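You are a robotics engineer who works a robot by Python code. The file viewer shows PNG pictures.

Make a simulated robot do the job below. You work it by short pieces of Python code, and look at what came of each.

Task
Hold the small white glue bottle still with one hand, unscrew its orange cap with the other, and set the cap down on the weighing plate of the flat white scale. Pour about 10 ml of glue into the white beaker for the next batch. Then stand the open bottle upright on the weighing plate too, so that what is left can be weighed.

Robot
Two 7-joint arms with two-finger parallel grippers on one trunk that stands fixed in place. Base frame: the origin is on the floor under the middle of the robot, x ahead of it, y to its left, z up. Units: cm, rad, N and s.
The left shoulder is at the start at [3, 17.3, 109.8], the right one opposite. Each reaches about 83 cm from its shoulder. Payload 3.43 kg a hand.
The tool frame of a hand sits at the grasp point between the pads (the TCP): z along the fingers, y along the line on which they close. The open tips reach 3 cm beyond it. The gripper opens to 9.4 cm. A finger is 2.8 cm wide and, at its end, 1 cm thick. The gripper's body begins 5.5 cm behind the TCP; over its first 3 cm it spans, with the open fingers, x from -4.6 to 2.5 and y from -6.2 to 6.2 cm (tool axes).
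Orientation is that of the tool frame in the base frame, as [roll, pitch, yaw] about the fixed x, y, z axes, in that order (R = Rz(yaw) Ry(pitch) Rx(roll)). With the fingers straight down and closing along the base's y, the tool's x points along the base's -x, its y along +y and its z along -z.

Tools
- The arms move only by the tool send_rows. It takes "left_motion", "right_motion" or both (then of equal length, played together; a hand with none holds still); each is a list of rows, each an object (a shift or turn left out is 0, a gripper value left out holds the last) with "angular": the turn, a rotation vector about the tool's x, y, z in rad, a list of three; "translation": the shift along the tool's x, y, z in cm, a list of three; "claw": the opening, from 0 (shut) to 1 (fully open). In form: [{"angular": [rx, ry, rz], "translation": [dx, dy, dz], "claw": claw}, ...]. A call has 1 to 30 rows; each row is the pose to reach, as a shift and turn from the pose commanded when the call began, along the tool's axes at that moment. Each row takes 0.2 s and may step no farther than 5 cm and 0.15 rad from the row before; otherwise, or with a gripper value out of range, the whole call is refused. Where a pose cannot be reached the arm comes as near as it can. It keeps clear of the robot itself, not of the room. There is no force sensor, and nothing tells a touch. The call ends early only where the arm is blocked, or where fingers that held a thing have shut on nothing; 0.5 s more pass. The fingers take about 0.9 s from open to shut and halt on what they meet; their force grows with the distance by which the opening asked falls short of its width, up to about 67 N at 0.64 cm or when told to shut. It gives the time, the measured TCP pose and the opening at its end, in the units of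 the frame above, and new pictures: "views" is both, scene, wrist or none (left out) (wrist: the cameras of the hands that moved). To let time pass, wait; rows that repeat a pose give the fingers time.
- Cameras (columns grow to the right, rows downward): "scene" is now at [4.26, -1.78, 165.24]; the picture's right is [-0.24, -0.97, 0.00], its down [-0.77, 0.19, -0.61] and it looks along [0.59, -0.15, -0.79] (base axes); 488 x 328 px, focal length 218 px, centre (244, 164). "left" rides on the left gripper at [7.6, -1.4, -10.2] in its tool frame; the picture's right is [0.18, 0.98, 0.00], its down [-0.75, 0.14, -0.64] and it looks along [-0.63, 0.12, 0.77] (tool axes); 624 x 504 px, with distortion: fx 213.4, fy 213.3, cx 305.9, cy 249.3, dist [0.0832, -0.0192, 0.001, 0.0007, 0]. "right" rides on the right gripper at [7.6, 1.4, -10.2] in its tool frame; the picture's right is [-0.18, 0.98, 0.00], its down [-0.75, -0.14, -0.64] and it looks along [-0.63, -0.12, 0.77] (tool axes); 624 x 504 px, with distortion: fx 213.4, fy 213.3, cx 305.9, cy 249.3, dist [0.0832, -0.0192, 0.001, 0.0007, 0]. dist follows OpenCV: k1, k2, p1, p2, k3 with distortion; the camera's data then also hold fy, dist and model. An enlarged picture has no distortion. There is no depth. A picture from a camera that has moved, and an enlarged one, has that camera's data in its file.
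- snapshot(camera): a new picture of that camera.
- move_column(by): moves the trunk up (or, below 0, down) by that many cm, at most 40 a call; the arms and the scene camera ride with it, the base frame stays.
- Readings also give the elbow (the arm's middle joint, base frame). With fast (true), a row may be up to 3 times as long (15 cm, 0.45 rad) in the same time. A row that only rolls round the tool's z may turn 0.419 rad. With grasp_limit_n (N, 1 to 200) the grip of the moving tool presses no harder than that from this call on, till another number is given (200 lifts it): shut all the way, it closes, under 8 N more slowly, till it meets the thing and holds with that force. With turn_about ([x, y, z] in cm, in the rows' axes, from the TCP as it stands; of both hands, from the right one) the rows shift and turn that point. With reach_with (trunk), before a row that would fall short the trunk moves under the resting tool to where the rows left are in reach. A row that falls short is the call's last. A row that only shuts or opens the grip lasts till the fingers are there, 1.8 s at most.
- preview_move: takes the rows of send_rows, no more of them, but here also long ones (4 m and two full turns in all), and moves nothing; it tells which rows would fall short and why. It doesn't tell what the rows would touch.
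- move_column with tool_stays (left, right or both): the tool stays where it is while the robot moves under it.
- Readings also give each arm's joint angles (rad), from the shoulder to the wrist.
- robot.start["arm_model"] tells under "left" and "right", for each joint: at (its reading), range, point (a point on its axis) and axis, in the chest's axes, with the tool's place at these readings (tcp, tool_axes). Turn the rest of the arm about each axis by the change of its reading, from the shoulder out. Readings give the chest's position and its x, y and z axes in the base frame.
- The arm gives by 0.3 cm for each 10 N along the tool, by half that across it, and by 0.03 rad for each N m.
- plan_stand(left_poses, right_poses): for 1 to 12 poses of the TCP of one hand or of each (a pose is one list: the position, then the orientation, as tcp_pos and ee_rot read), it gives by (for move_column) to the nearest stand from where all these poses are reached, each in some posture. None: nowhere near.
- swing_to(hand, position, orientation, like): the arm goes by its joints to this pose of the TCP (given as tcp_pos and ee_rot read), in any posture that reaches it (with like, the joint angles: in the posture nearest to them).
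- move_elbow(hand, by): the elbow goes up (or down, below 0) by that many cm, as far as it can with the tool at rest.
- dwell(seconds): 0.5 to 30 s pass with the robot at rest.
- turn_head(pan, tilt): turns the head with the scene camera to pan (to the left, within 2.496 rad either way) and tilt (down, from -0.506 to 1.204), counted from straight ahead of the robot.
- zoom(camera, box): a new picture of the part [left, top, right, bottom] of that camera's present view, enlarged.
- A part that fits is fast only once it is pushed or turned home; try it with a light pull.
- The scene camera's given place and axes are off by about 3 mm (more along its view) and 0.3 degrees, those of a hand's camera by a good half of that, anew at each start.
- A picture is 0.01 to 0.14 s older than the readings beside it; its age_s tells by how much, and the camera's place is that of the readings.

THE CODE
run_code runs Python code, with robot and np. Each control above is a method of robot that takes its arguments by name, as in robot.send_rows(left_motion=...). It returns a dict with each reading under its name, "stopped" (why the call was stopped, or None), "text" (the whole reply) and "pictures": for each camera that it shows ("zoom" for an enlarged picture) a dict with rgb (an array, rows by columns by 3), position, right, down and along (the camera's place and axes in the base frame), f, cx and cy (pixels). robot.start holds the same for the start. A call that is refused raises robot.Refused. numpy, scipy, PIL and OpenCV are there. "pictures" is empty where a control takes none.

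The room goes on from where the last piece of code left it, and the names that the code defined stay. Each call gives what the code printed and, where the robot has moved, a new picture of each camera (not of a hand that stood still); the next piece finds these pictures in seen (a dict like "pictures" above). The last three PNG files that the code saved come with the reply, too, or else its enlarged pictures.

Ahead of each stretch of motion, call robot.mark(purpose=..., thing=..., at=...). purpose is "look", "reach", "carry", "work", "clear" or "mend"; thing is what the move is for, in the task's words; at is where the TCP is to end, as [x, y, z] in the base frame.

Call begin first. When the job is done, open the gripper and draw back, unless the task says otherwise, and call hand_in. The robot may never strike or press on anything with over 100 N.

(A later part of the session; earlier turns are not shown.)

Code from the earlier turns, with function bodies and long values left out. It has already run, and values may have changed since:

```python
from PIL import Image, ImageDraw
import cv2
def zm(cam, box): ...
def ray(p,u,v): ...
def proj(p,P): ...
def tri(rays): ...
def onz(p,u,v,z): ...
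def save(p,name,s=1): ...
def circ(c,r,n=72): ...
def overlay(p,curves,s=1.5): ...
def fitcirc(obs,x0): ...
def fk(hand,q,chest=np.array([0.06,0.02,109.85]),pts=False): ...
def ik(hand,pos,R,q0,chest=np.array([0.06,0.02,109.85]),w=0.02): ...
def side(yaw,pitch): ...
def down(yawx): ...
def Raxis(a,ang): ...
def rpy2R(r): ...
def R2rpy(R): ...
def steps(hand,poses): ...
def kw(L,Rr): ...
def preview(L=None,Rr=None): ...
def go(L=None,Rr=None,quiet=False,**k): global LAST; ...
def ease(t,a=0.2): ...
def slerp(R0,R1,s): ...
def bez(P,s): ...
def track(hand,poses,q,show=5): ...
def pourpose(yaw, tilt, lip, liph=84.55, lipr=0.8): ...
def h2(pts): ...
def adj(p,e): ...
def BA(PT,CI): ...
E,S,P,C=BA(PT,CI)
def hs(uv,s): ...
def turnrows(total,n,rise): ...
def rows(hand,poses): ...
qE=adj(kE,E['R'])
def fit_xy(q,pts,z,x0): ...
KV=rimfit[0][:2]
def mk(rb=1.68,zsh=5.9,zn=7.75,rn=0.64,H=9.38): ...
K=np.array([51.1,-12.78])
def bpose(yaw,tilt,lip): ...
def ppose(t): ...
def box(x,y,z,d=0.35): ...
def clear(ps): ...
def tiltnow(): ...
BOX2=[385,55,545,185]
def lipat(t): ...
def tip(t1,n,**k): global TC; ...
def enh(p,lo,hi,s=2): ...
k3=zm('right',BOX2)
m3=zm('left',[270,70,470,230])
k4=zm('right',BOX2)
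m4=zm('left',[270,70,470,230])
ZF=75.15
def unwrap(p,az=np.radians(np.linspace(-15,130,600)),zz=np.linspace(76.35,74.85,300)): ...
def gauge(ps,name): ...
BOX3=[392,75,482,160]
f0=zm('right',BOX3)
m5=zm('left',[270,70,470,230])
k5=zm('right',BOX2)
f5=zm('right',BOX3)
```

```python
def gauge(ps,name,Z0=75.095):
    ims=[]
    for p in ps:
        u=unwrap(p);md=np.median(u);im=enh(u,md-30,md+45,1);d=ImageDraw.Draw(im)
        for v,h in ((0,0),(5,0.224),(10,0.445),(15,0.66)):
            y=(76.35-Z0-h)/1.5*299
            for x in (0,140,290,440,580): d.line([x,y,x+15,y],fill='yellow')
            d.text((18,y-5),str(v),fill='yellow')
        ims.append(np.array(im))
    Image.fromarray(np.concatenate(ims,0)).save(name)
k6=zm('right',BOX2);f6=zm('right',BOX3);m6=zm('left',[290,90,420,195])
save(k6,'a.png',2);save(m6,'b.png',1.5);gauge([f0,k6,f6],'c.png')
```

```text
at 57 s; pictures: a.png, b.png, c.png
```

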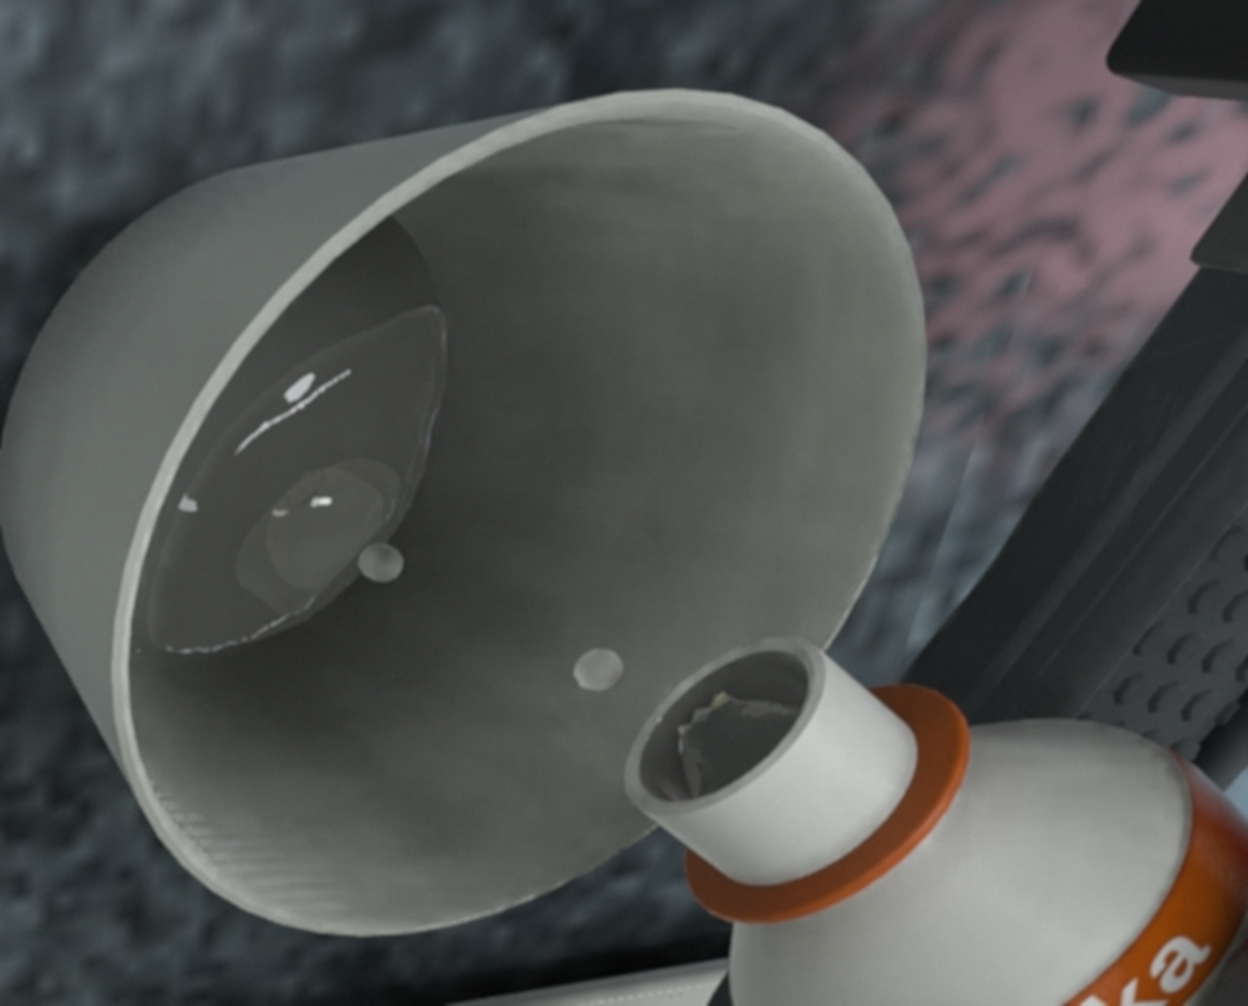

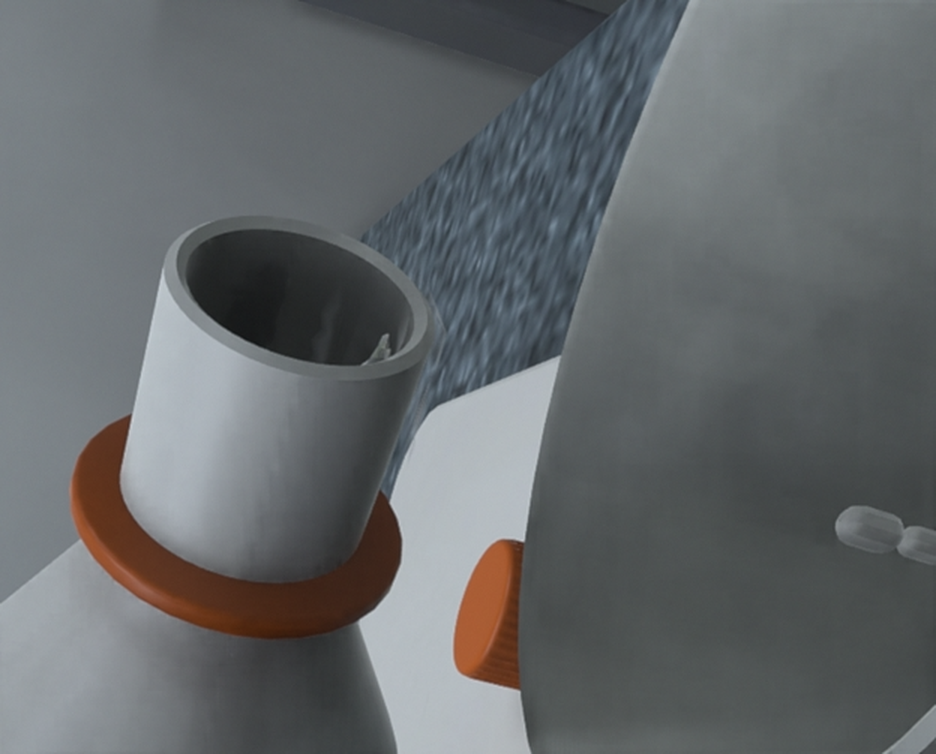

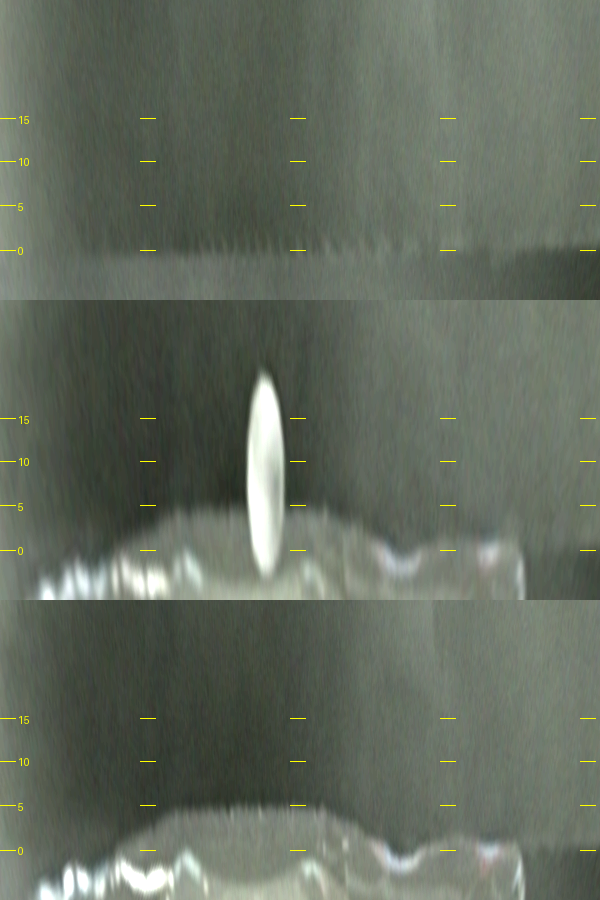

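```python
tip(89.2,4)
f7=zm('right',BOX3);m7=zm('left',[290,90,420,195]);k7=zm('right',BOX2);f8=zm('right',BOX3)
save(k7,'a.png',2);save(m7,'b.png',1.5);gauge([f7,k7,f8],'c.png')
```

```text
clock 59.4 tilt 88.93 R [52.74, -23.78, 90.9]
at 59 s; pictures: scene, a.png, b.png, c.png
```

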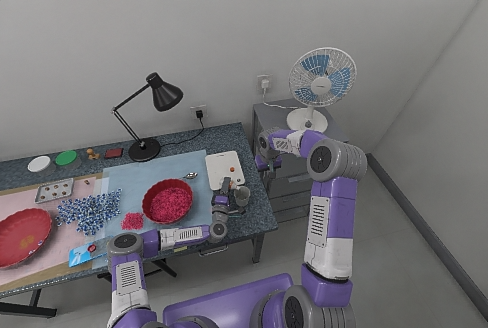

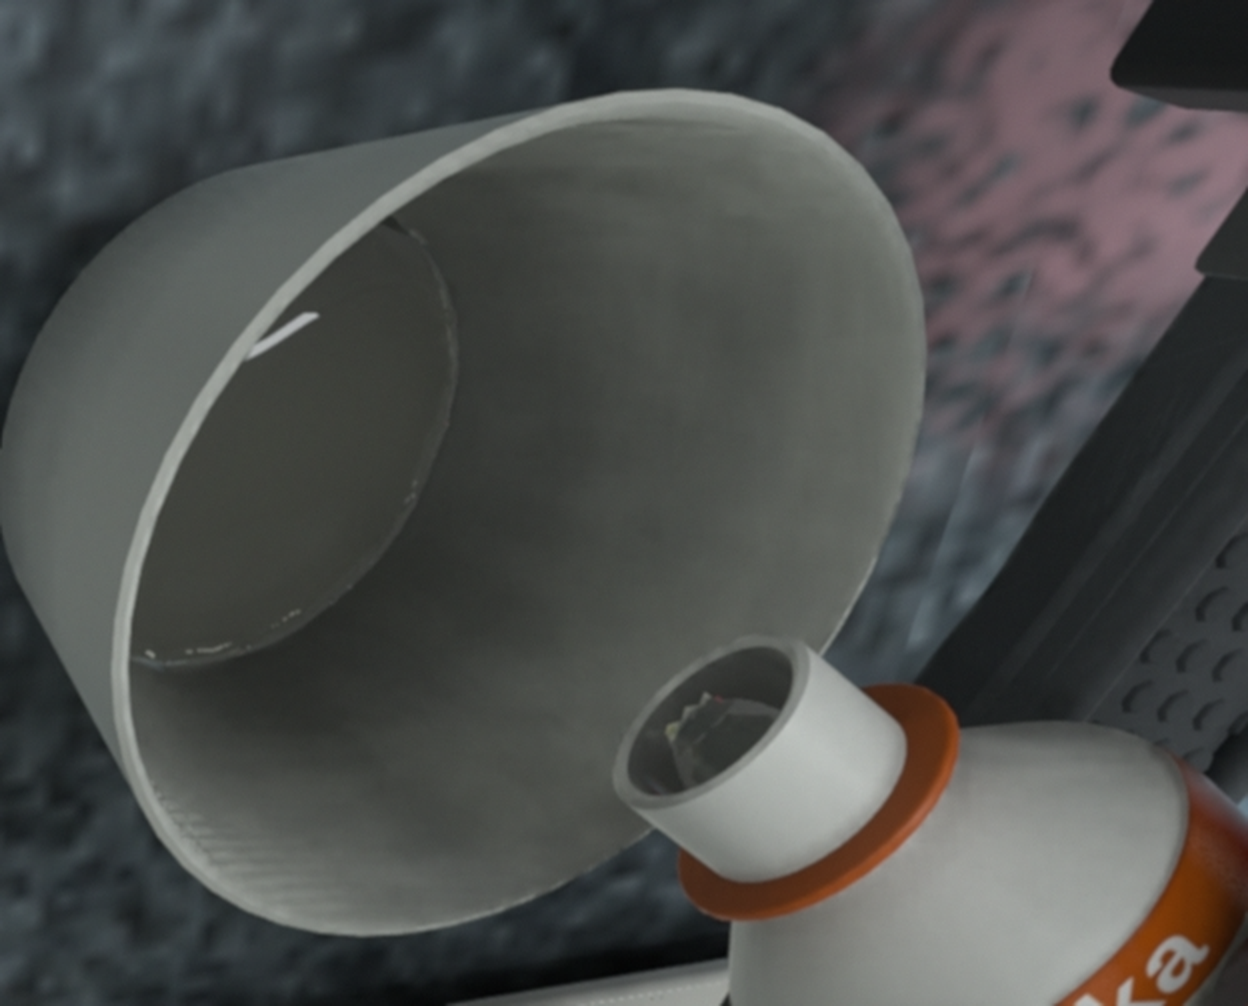

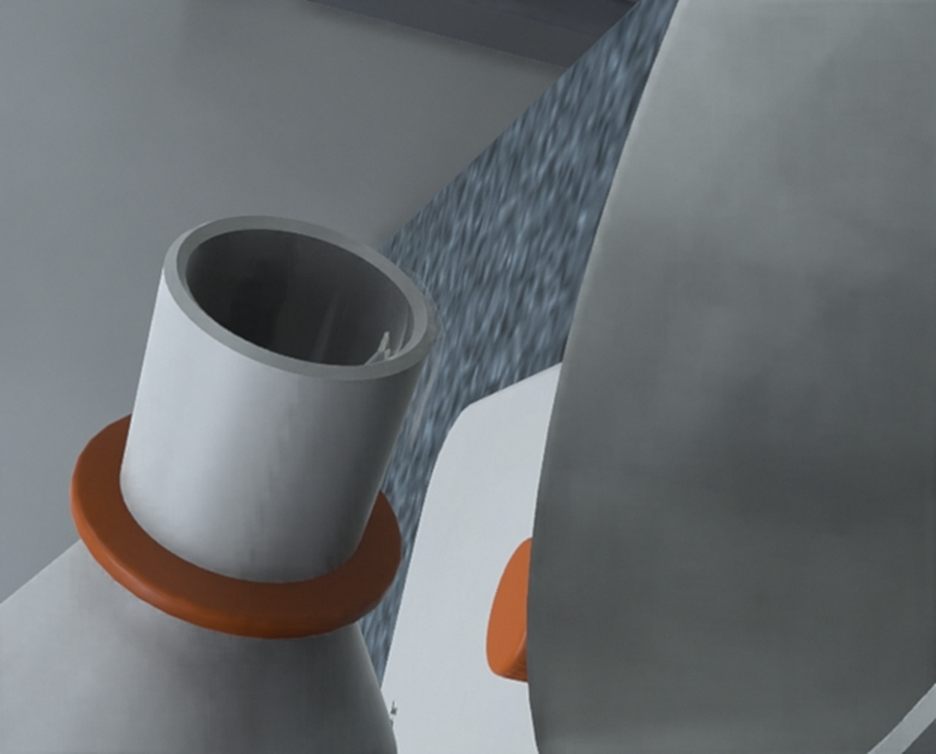

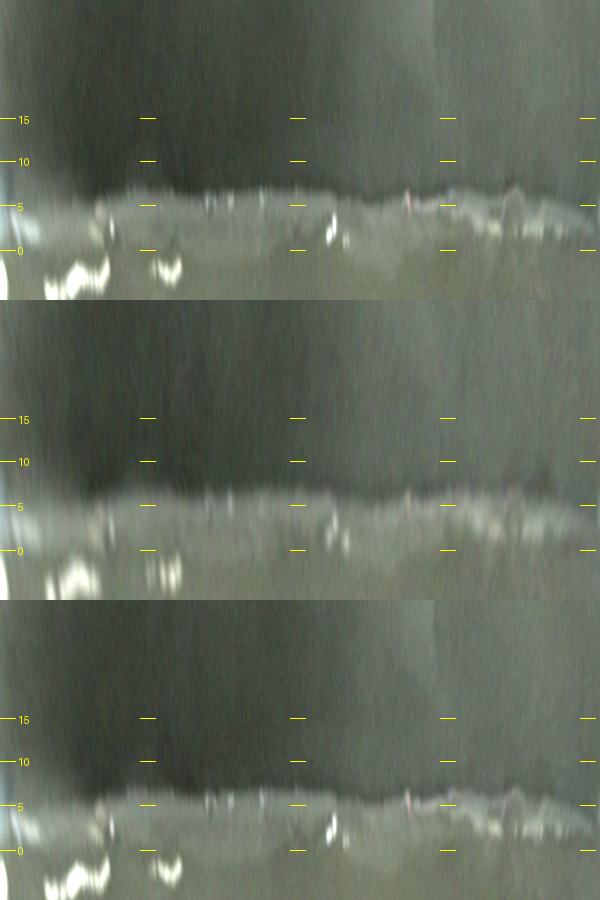

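```python
def topview(p,cam,z=75.3,c=None,n=400,Rr=3.2):
    c=KV if c is None else c
    g=np.linspace(Rr,-Rr,n);Y,X=np.meshgrid(g,g)
    W=np.stack([c[0]+X,c[1]+Y,0*X+z],-1).reshape(-1,3)
    if cam=='R': q=dict(qE);q['f'],q['cx'],q['cy']=p['f'],p['cx'],p['cy']
    else: q=adj(p,E[cam])
    uv=proj(q,W).reshape(n,n,2).astype(np.float32)
    u=cv2.remap(p['rgb'],uv[...,0],uv[...,1],cv2.INTER_CUBIC);md=np.median(u[100:200,100:200])
    im=enh(u,md-30,md+50,1);d=ImageDraw.Draw(im);k=2.65/Rr*n/2;d.ellipse([n/2-k,n/2-k,n/2+k,n/2+k],outline='yellow');return np.array(im)
def avg(cam,box,n=4):
    ps=[zm(cam,box) for _ in range(n)];p=dict(ps[-1]);p['rgb']=np.mean([x['rgb'] for x in ps],0).round().astype(np.uint8);return p
BOXS=[215,170,270,220]
s8=avg('scene',BOXS);f8=avg('right',BOX3)
Image.fromarray(np.concatenate([topview(f6,'R'),topview(f8,'R'),topview(s8,'S',c=K)],1)).save('a.png')
enh(s8,30,170,2.5).save('b.png');enh(f8,40,140,2).save('c.png')
```

```text
at 59 s; pictures: a.png, b.png, c.png
```

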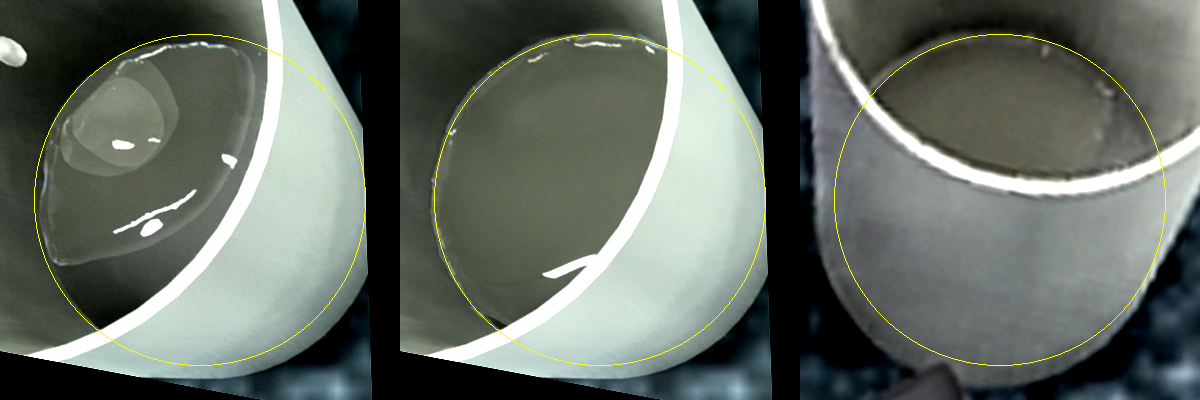

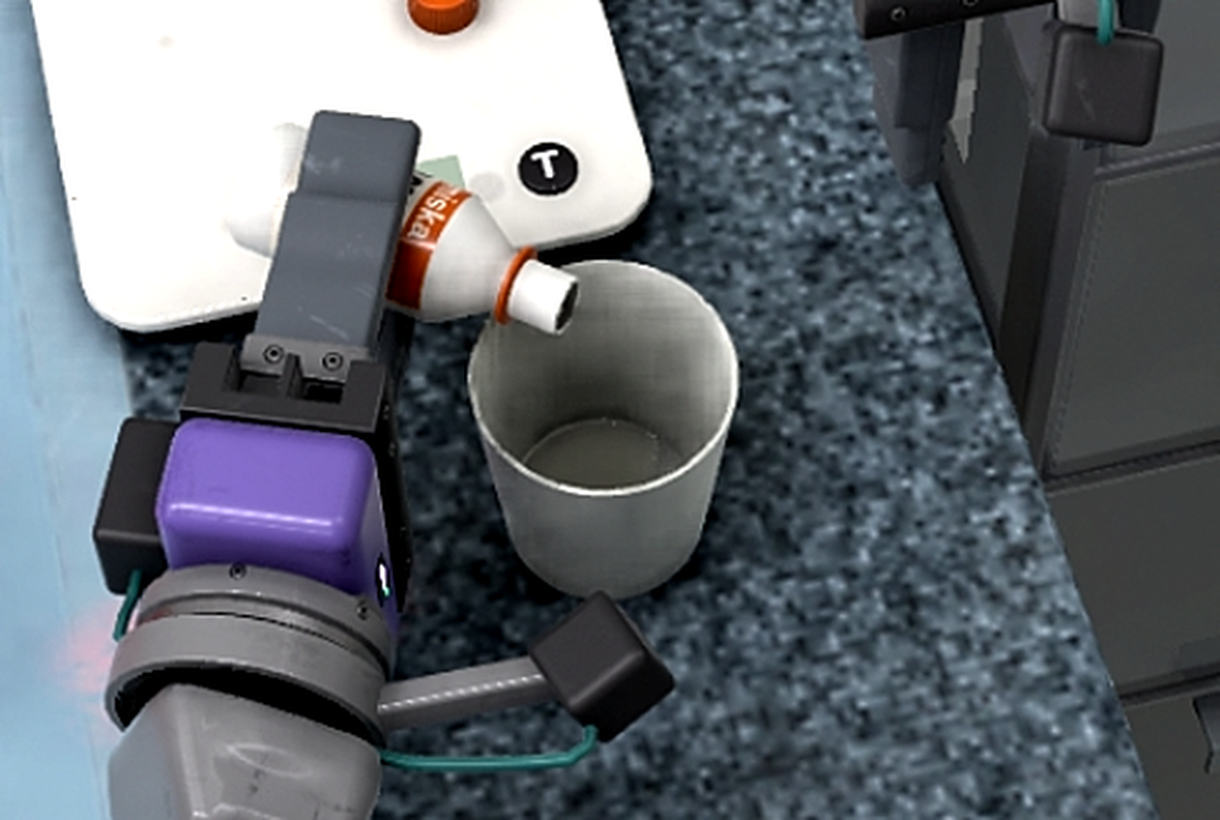

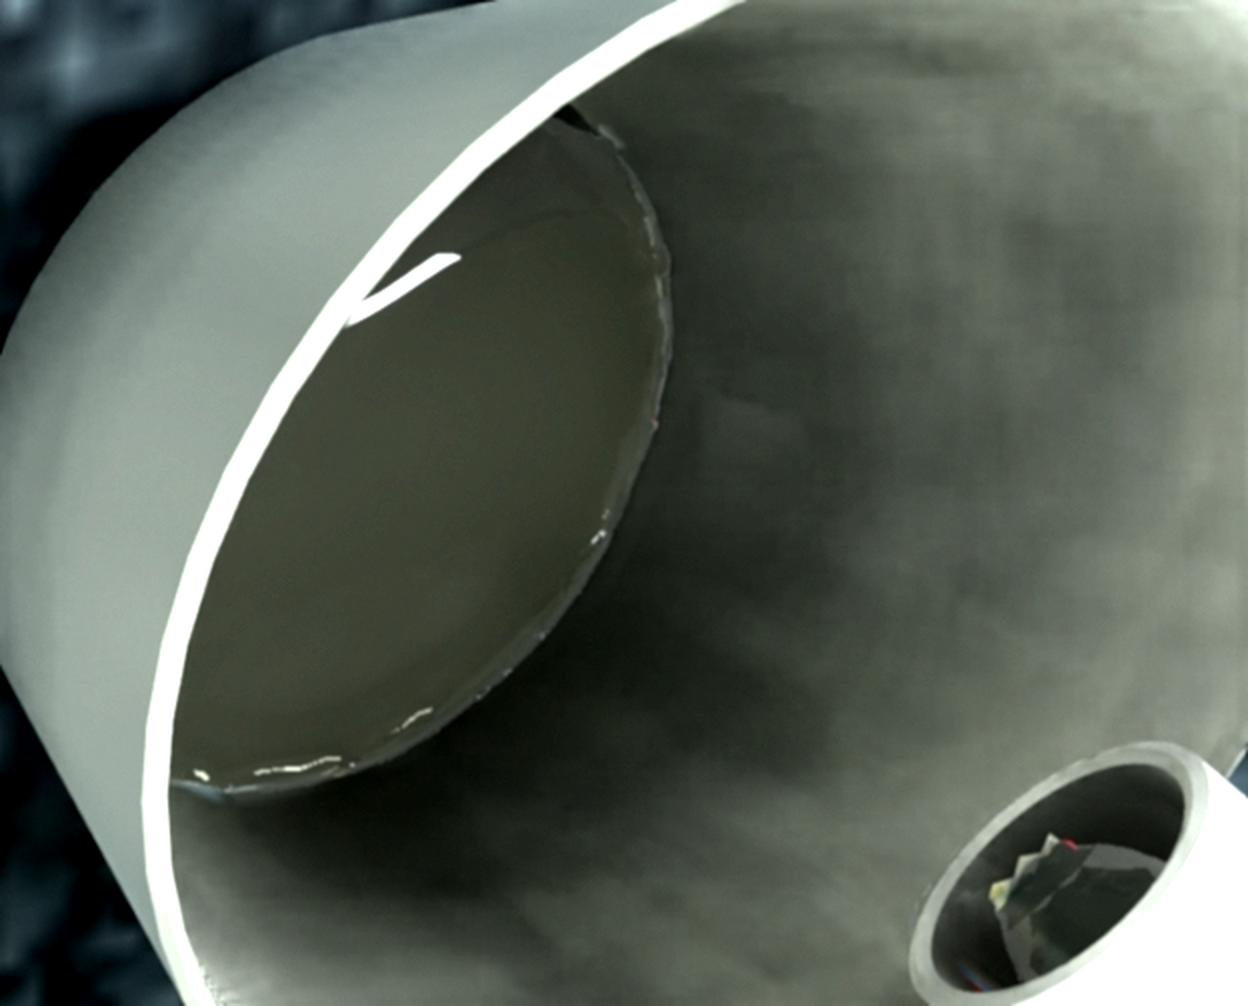

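```python
r=robot.dwell(seconds=3);LAST=r;print(r['clock'],tiltnow())
f9=zm('right',BOX3);m9=zm('left',[290,90,420,195]);s9=zm('scene',BOXS);f10=zm('right',BOX3)
Image.fromarray(np.concatenate([topview(f9,'R'),topview(f10,'R'),topview(s9,'S',c=K)],1)).save('a.png')
save(m9,'b.png',1.5);gauge([f8,f9,f10],'c.png')
```

```text
62.4 88.93458304253797
at 62 s; pictures: scene, a.png, b.png, c.png
```

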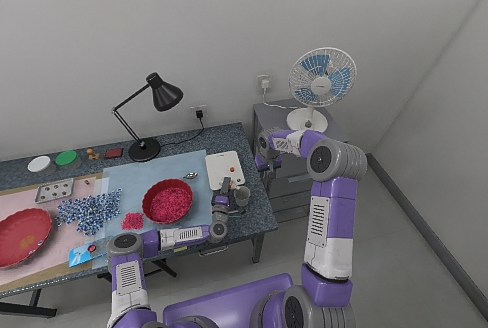

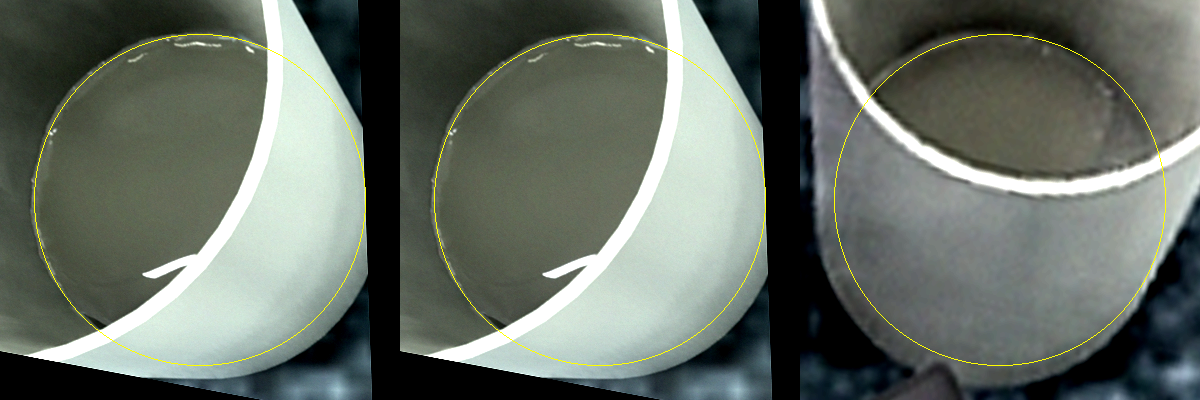

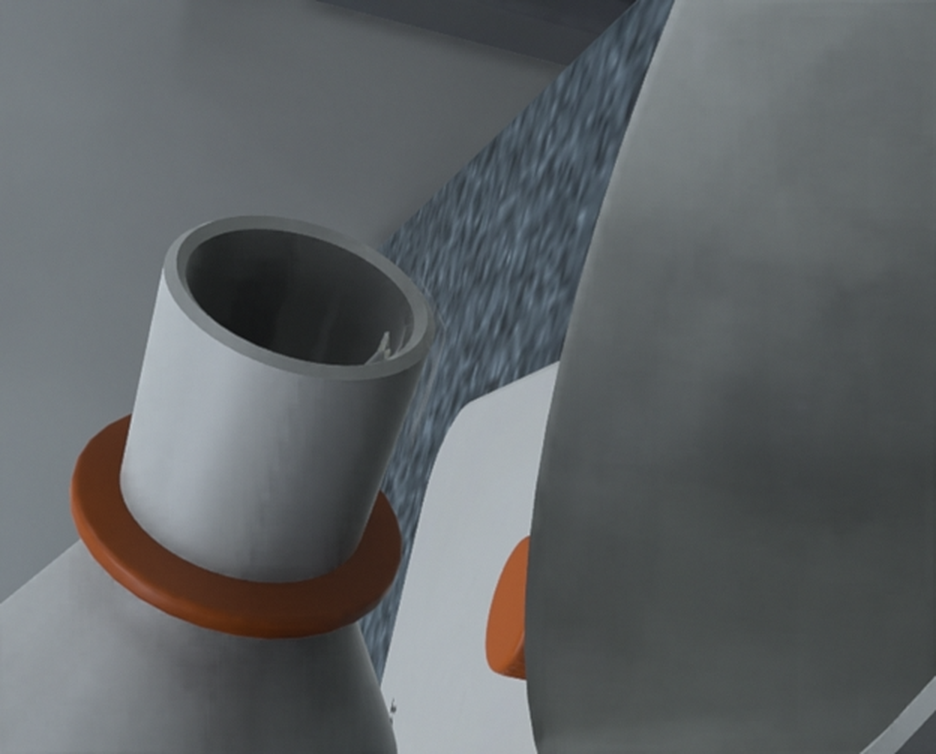

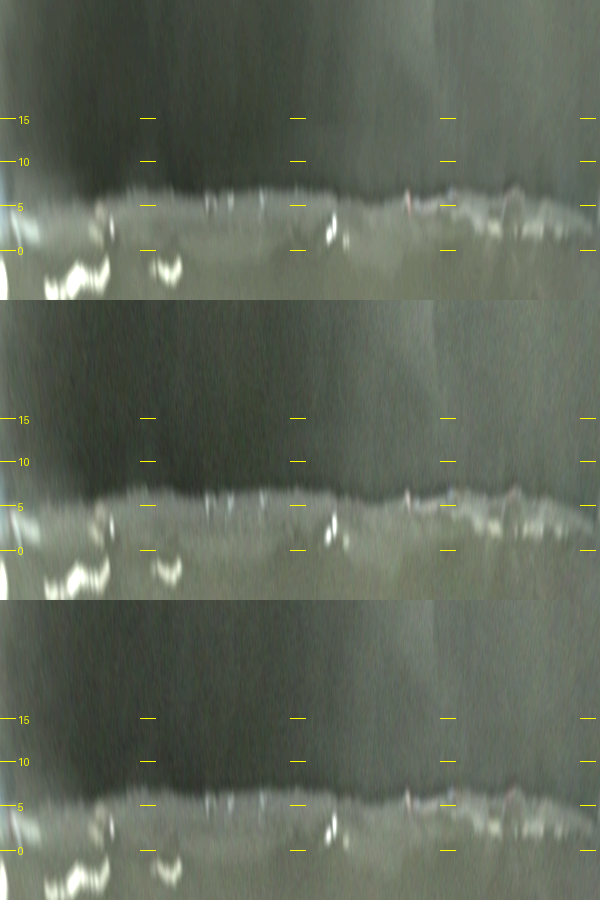

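```python
n1=avg('right',[455,128,505,172]);n2=avg('left',[305,112,360,157]);s10=avg('scene',[228,183,256,207])
enh(n1,30,130,1.6).save('a.png');enh(n2,20,130,1.6).save('b.png');enh(s10,40,130,2.4).save('c.png')
```

```text
at 62 s; pictures: a.png, b.png, c.png
```

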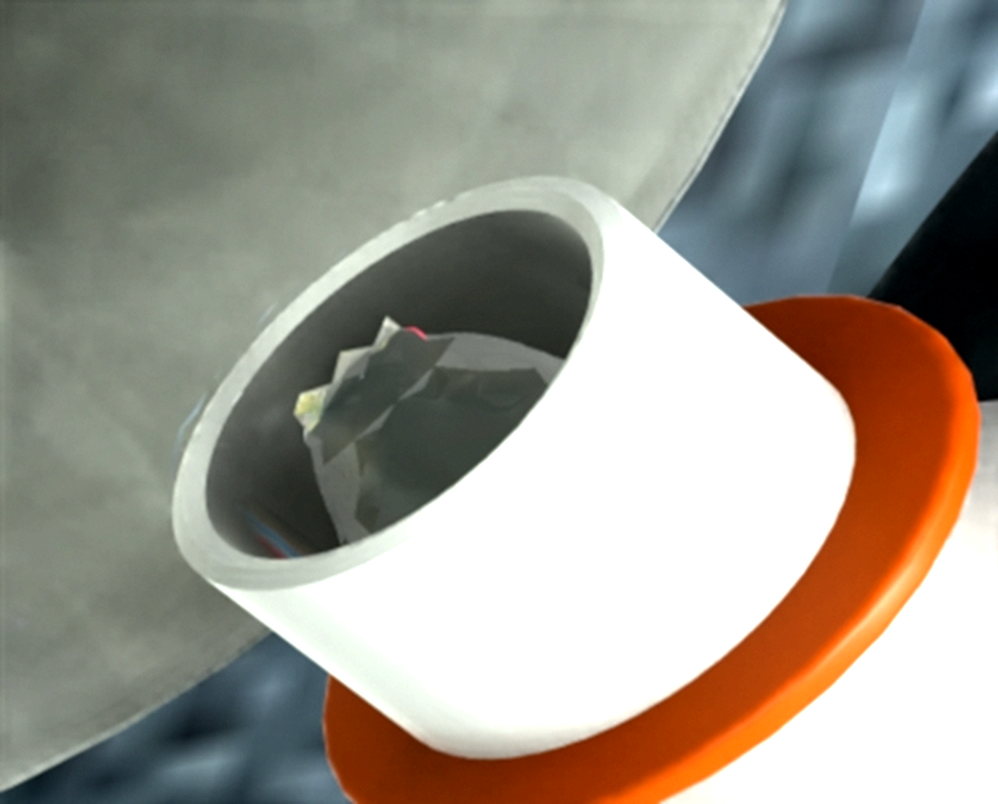

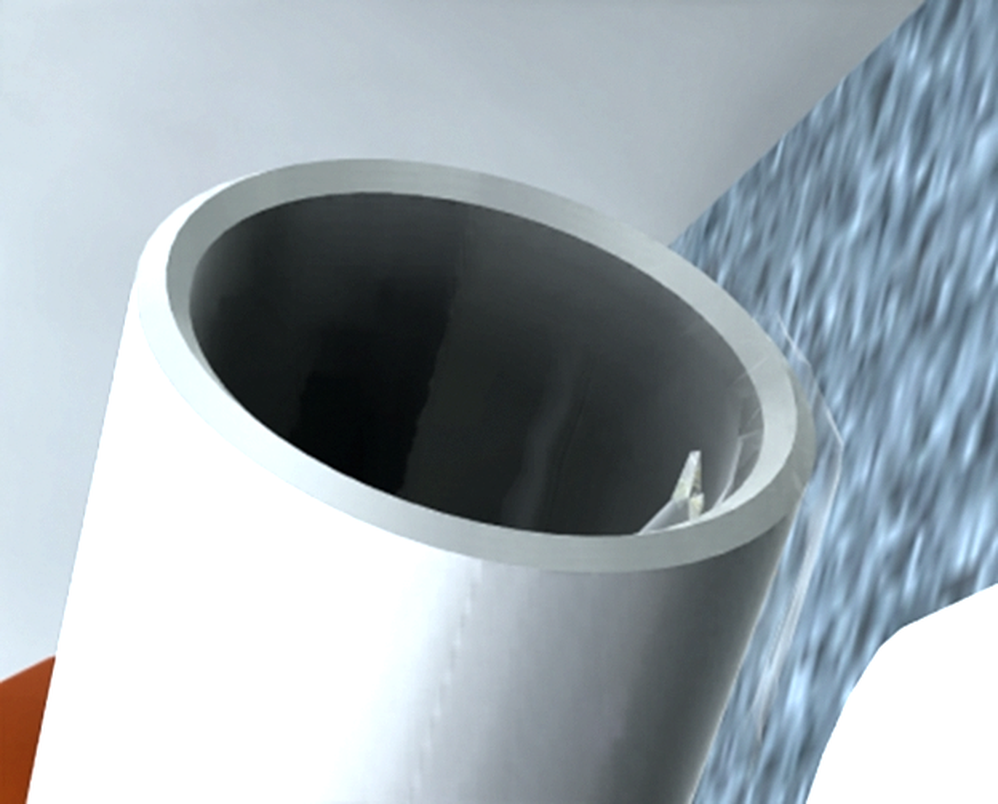

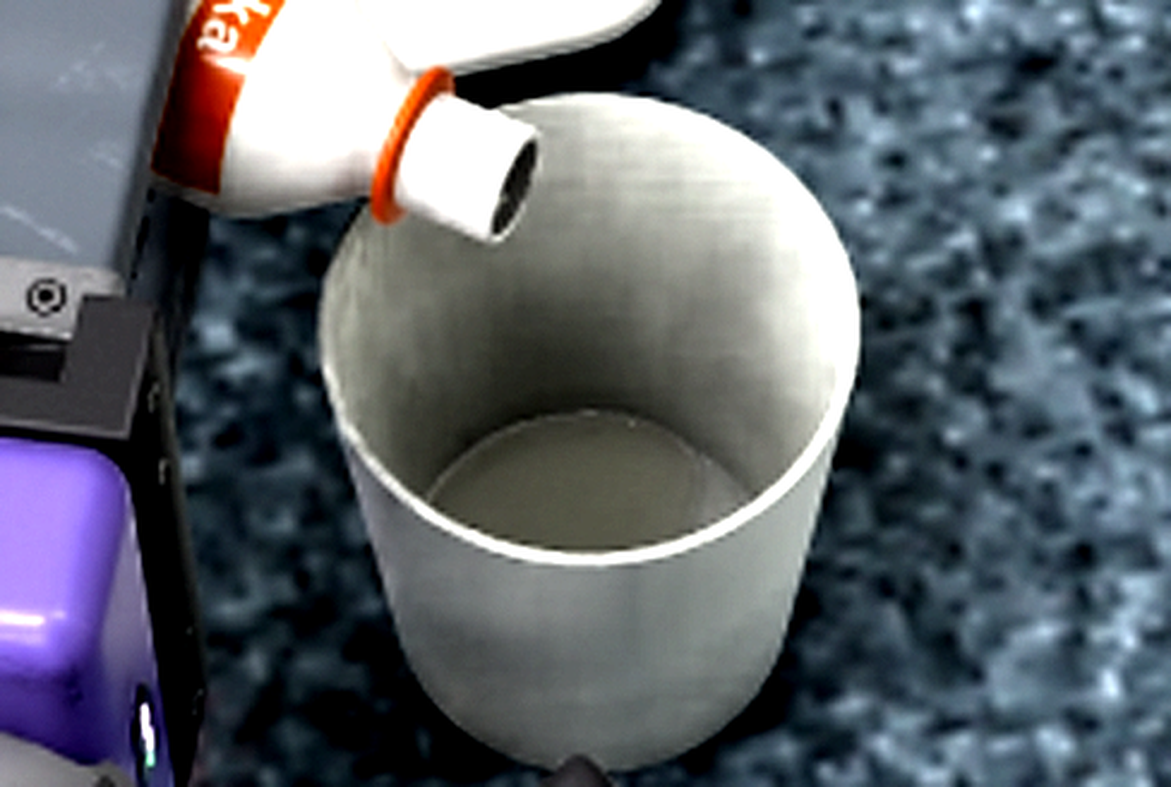

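```python
tip(90.2,2)
k11=zm('right',BOX2);f11=zm('right',BOX3);s11=zm('scene',BOXS);f12=zm('right',BOX3)
Image.fromarray(np.concatenate([topview(f11,'R'),topview(f12,'R'),topview(s11,'S',c=K)],1)).save('a.png')
save(k11,'b.png',2);gauge([f10,k11,f12],'c.png')
```

```text
clock 63.2 tilt 90.02 R [52.74, -23.78, 90.9]
at 63 s; pictures: scene, a.png, b.png, c.png
```

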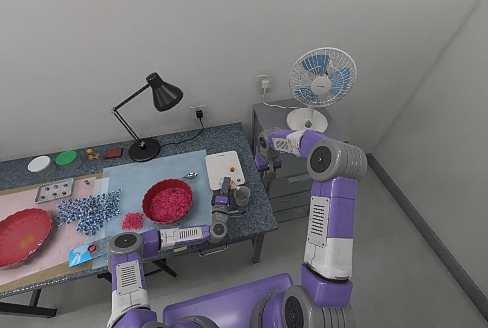

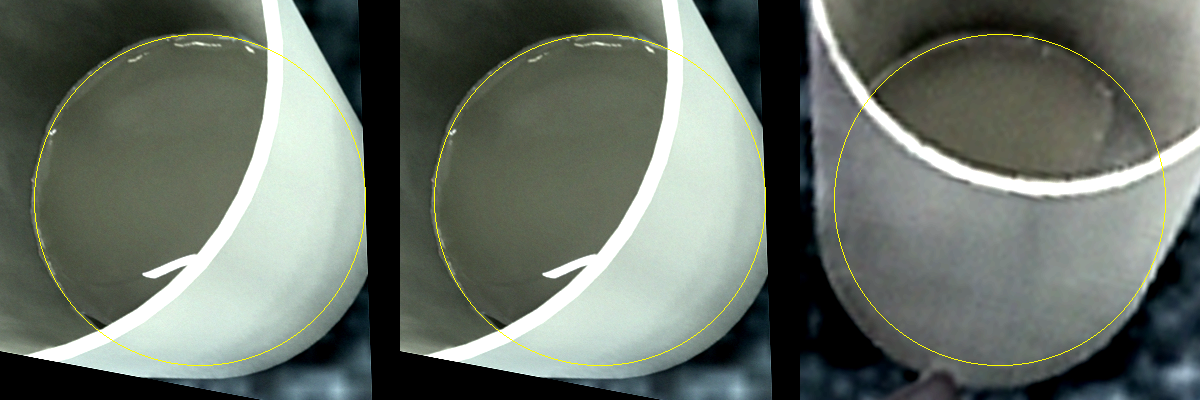

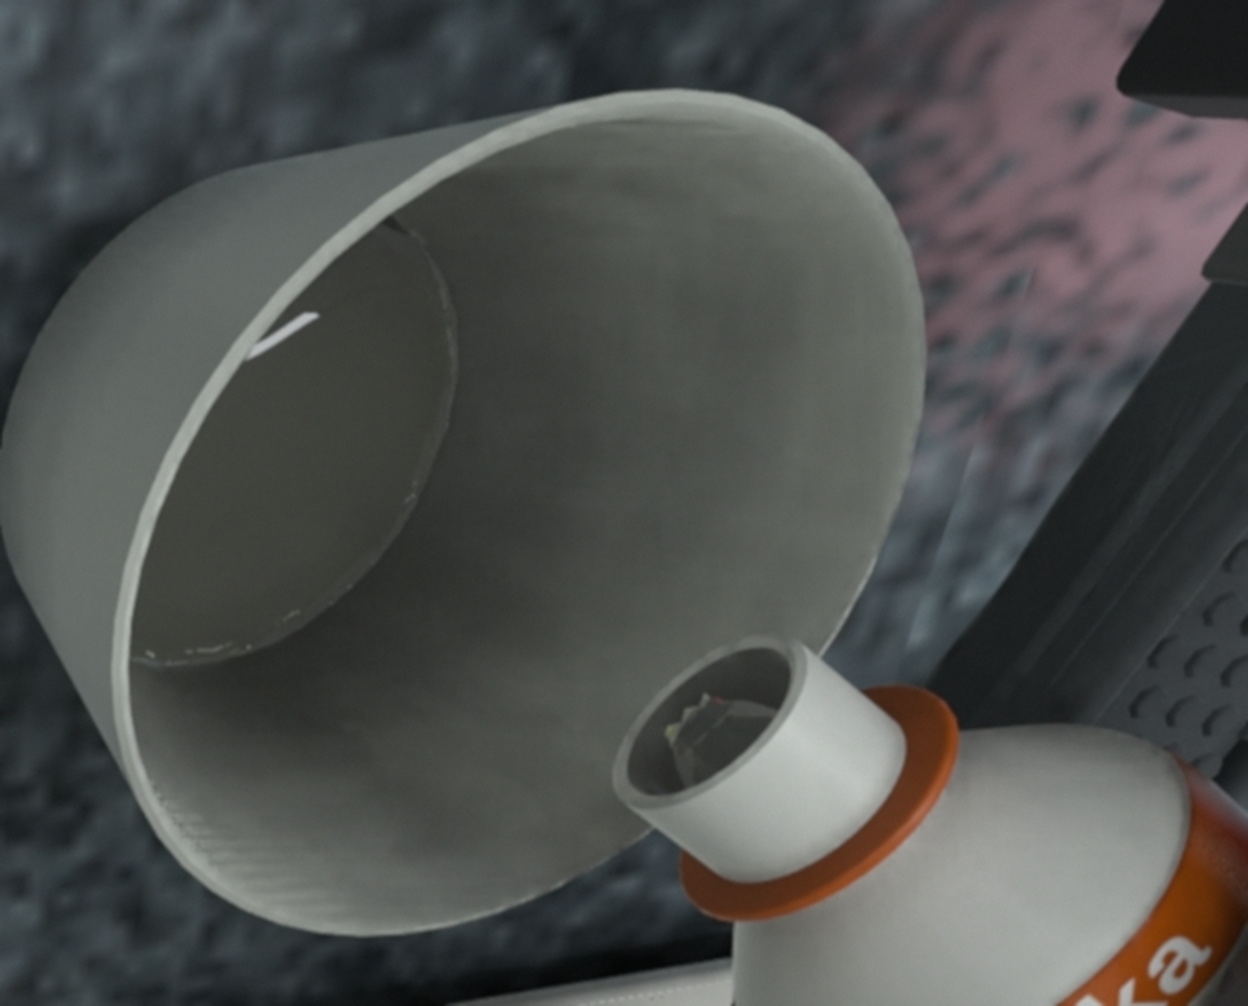

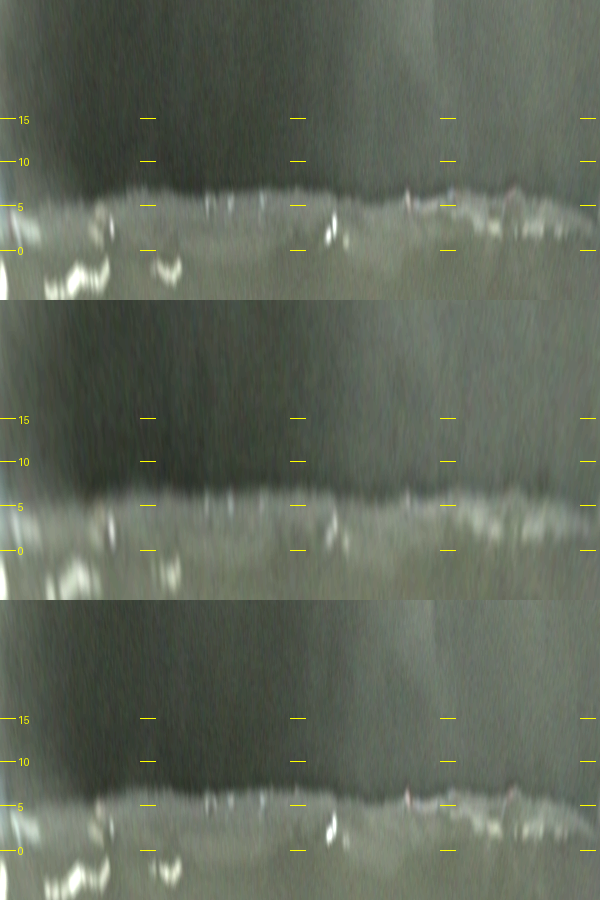

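```python
robot.mark(purpose='work',thing='pour glue into the white beaker',at=ppose(88.4)[0].tolist())
r=go([ppose(t) for t in (92.3,92.6,90.0,88.4)],None,quiet=True);TC=88.4
print(r['clock'],tiltnow(),r['right_tcp_pos'])
k13=zm('right',BOX2);m13=zm('left',[290,90,420,195]);f13=zm('right',BOX3)
save(k13,'a.png',2);save(m13,'b.png',1.5);gauge([f12,k13,f13],'c.png')
```

```text
64.3 88.4482218550423 [52.74, -23.77, 90.91]
at 66 s; pictures: scene, a.png, b.png, c.png
```

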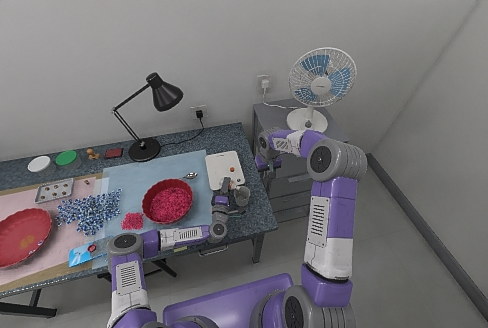

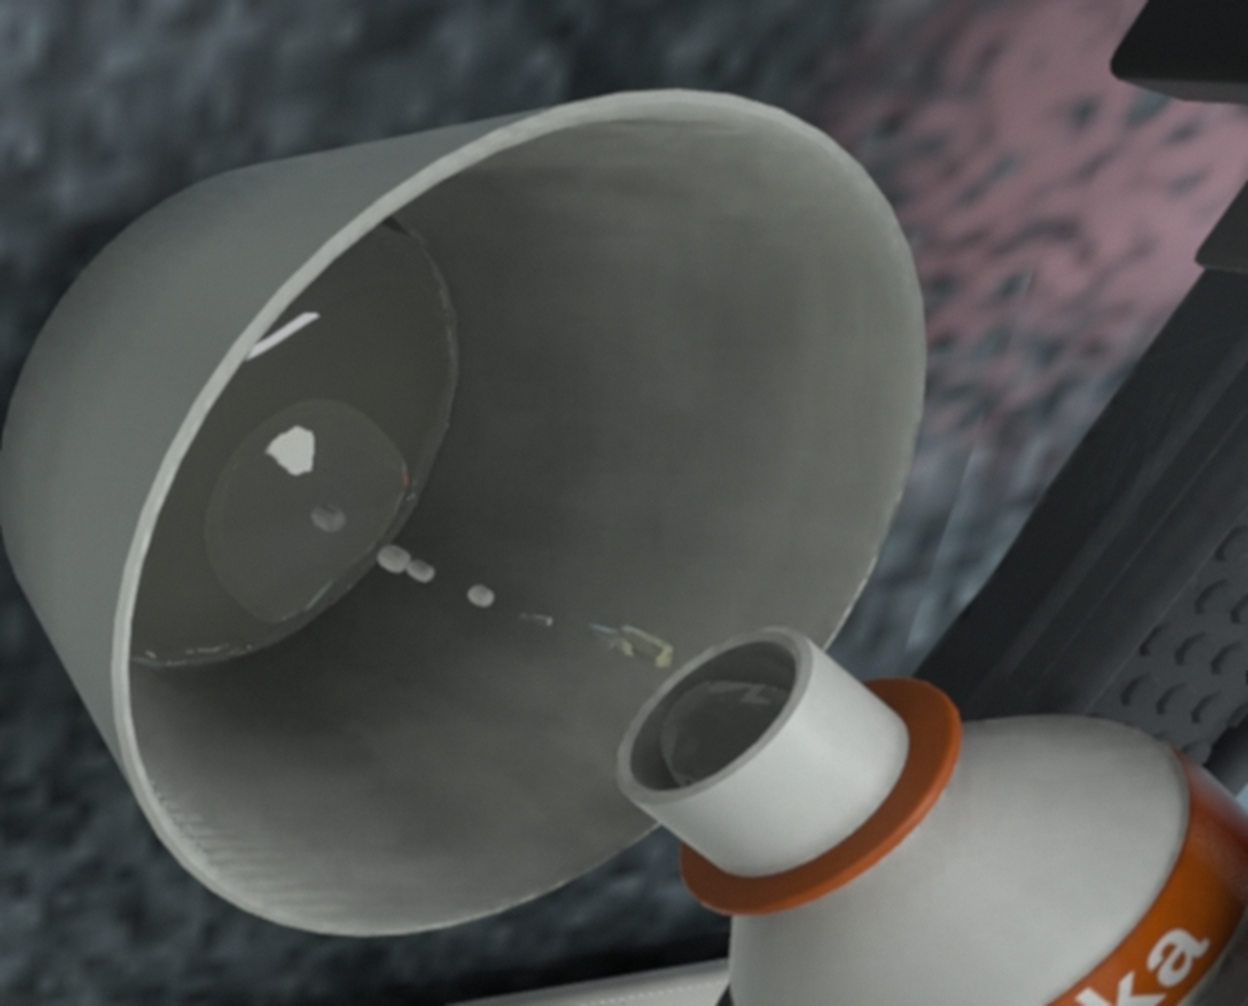

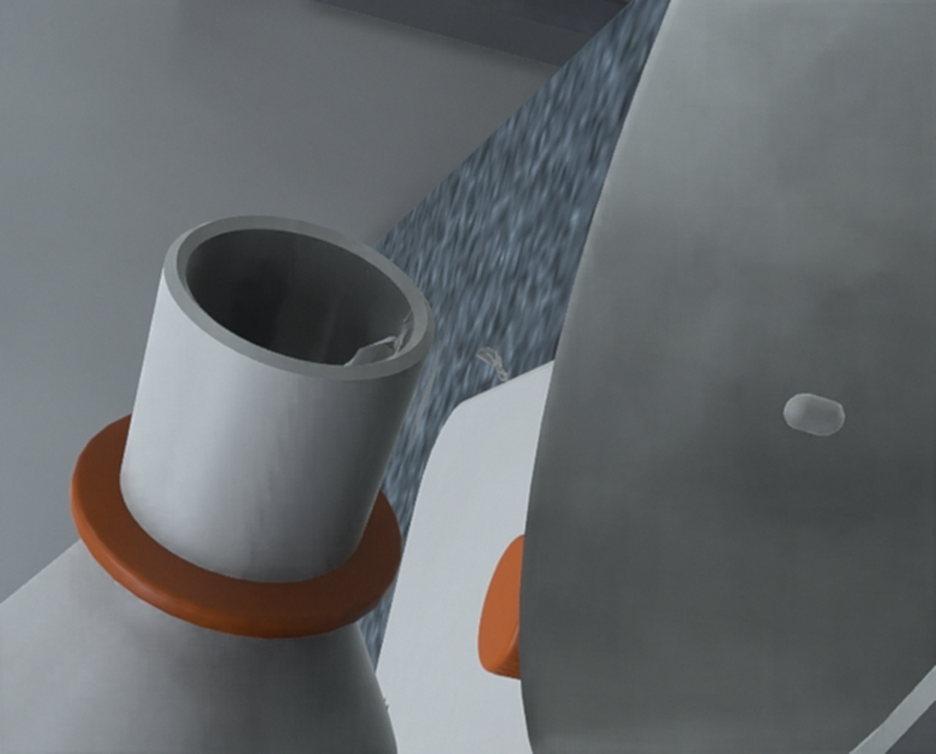

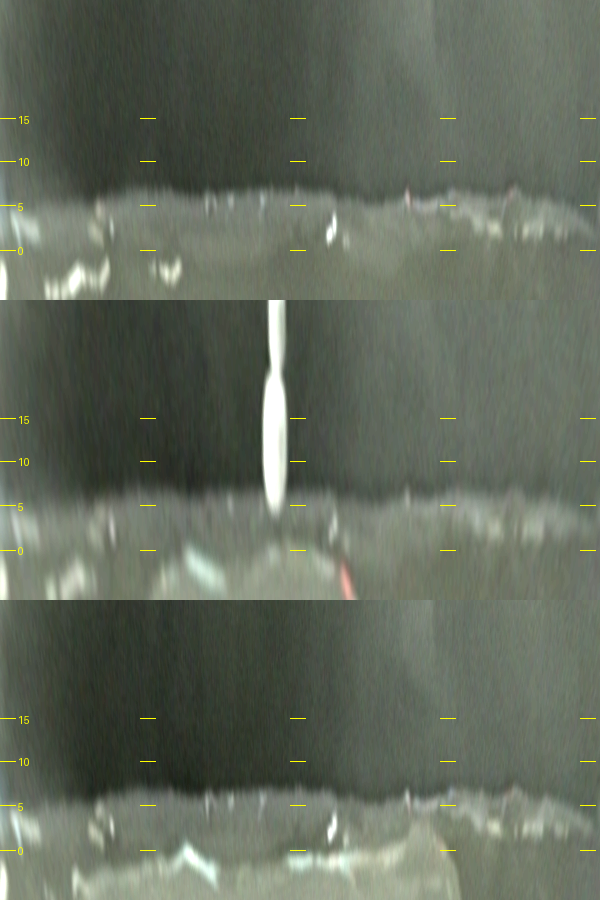

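```python
k14=zm('right',BOX2);s14=zm('scene',BOXS);f14=zm('right',BOX3)
Image.fromarray(np.concatenate([topview(f13,'R'),topview(f14,'R'),topview(s14,'S',c=K)],1)).save('b.png')
save(k14,'a.png',2);gauge([f13,k14,f14],'c.png')
```

```text
at 68 s; pictures: b.png, a.png, c.png
```

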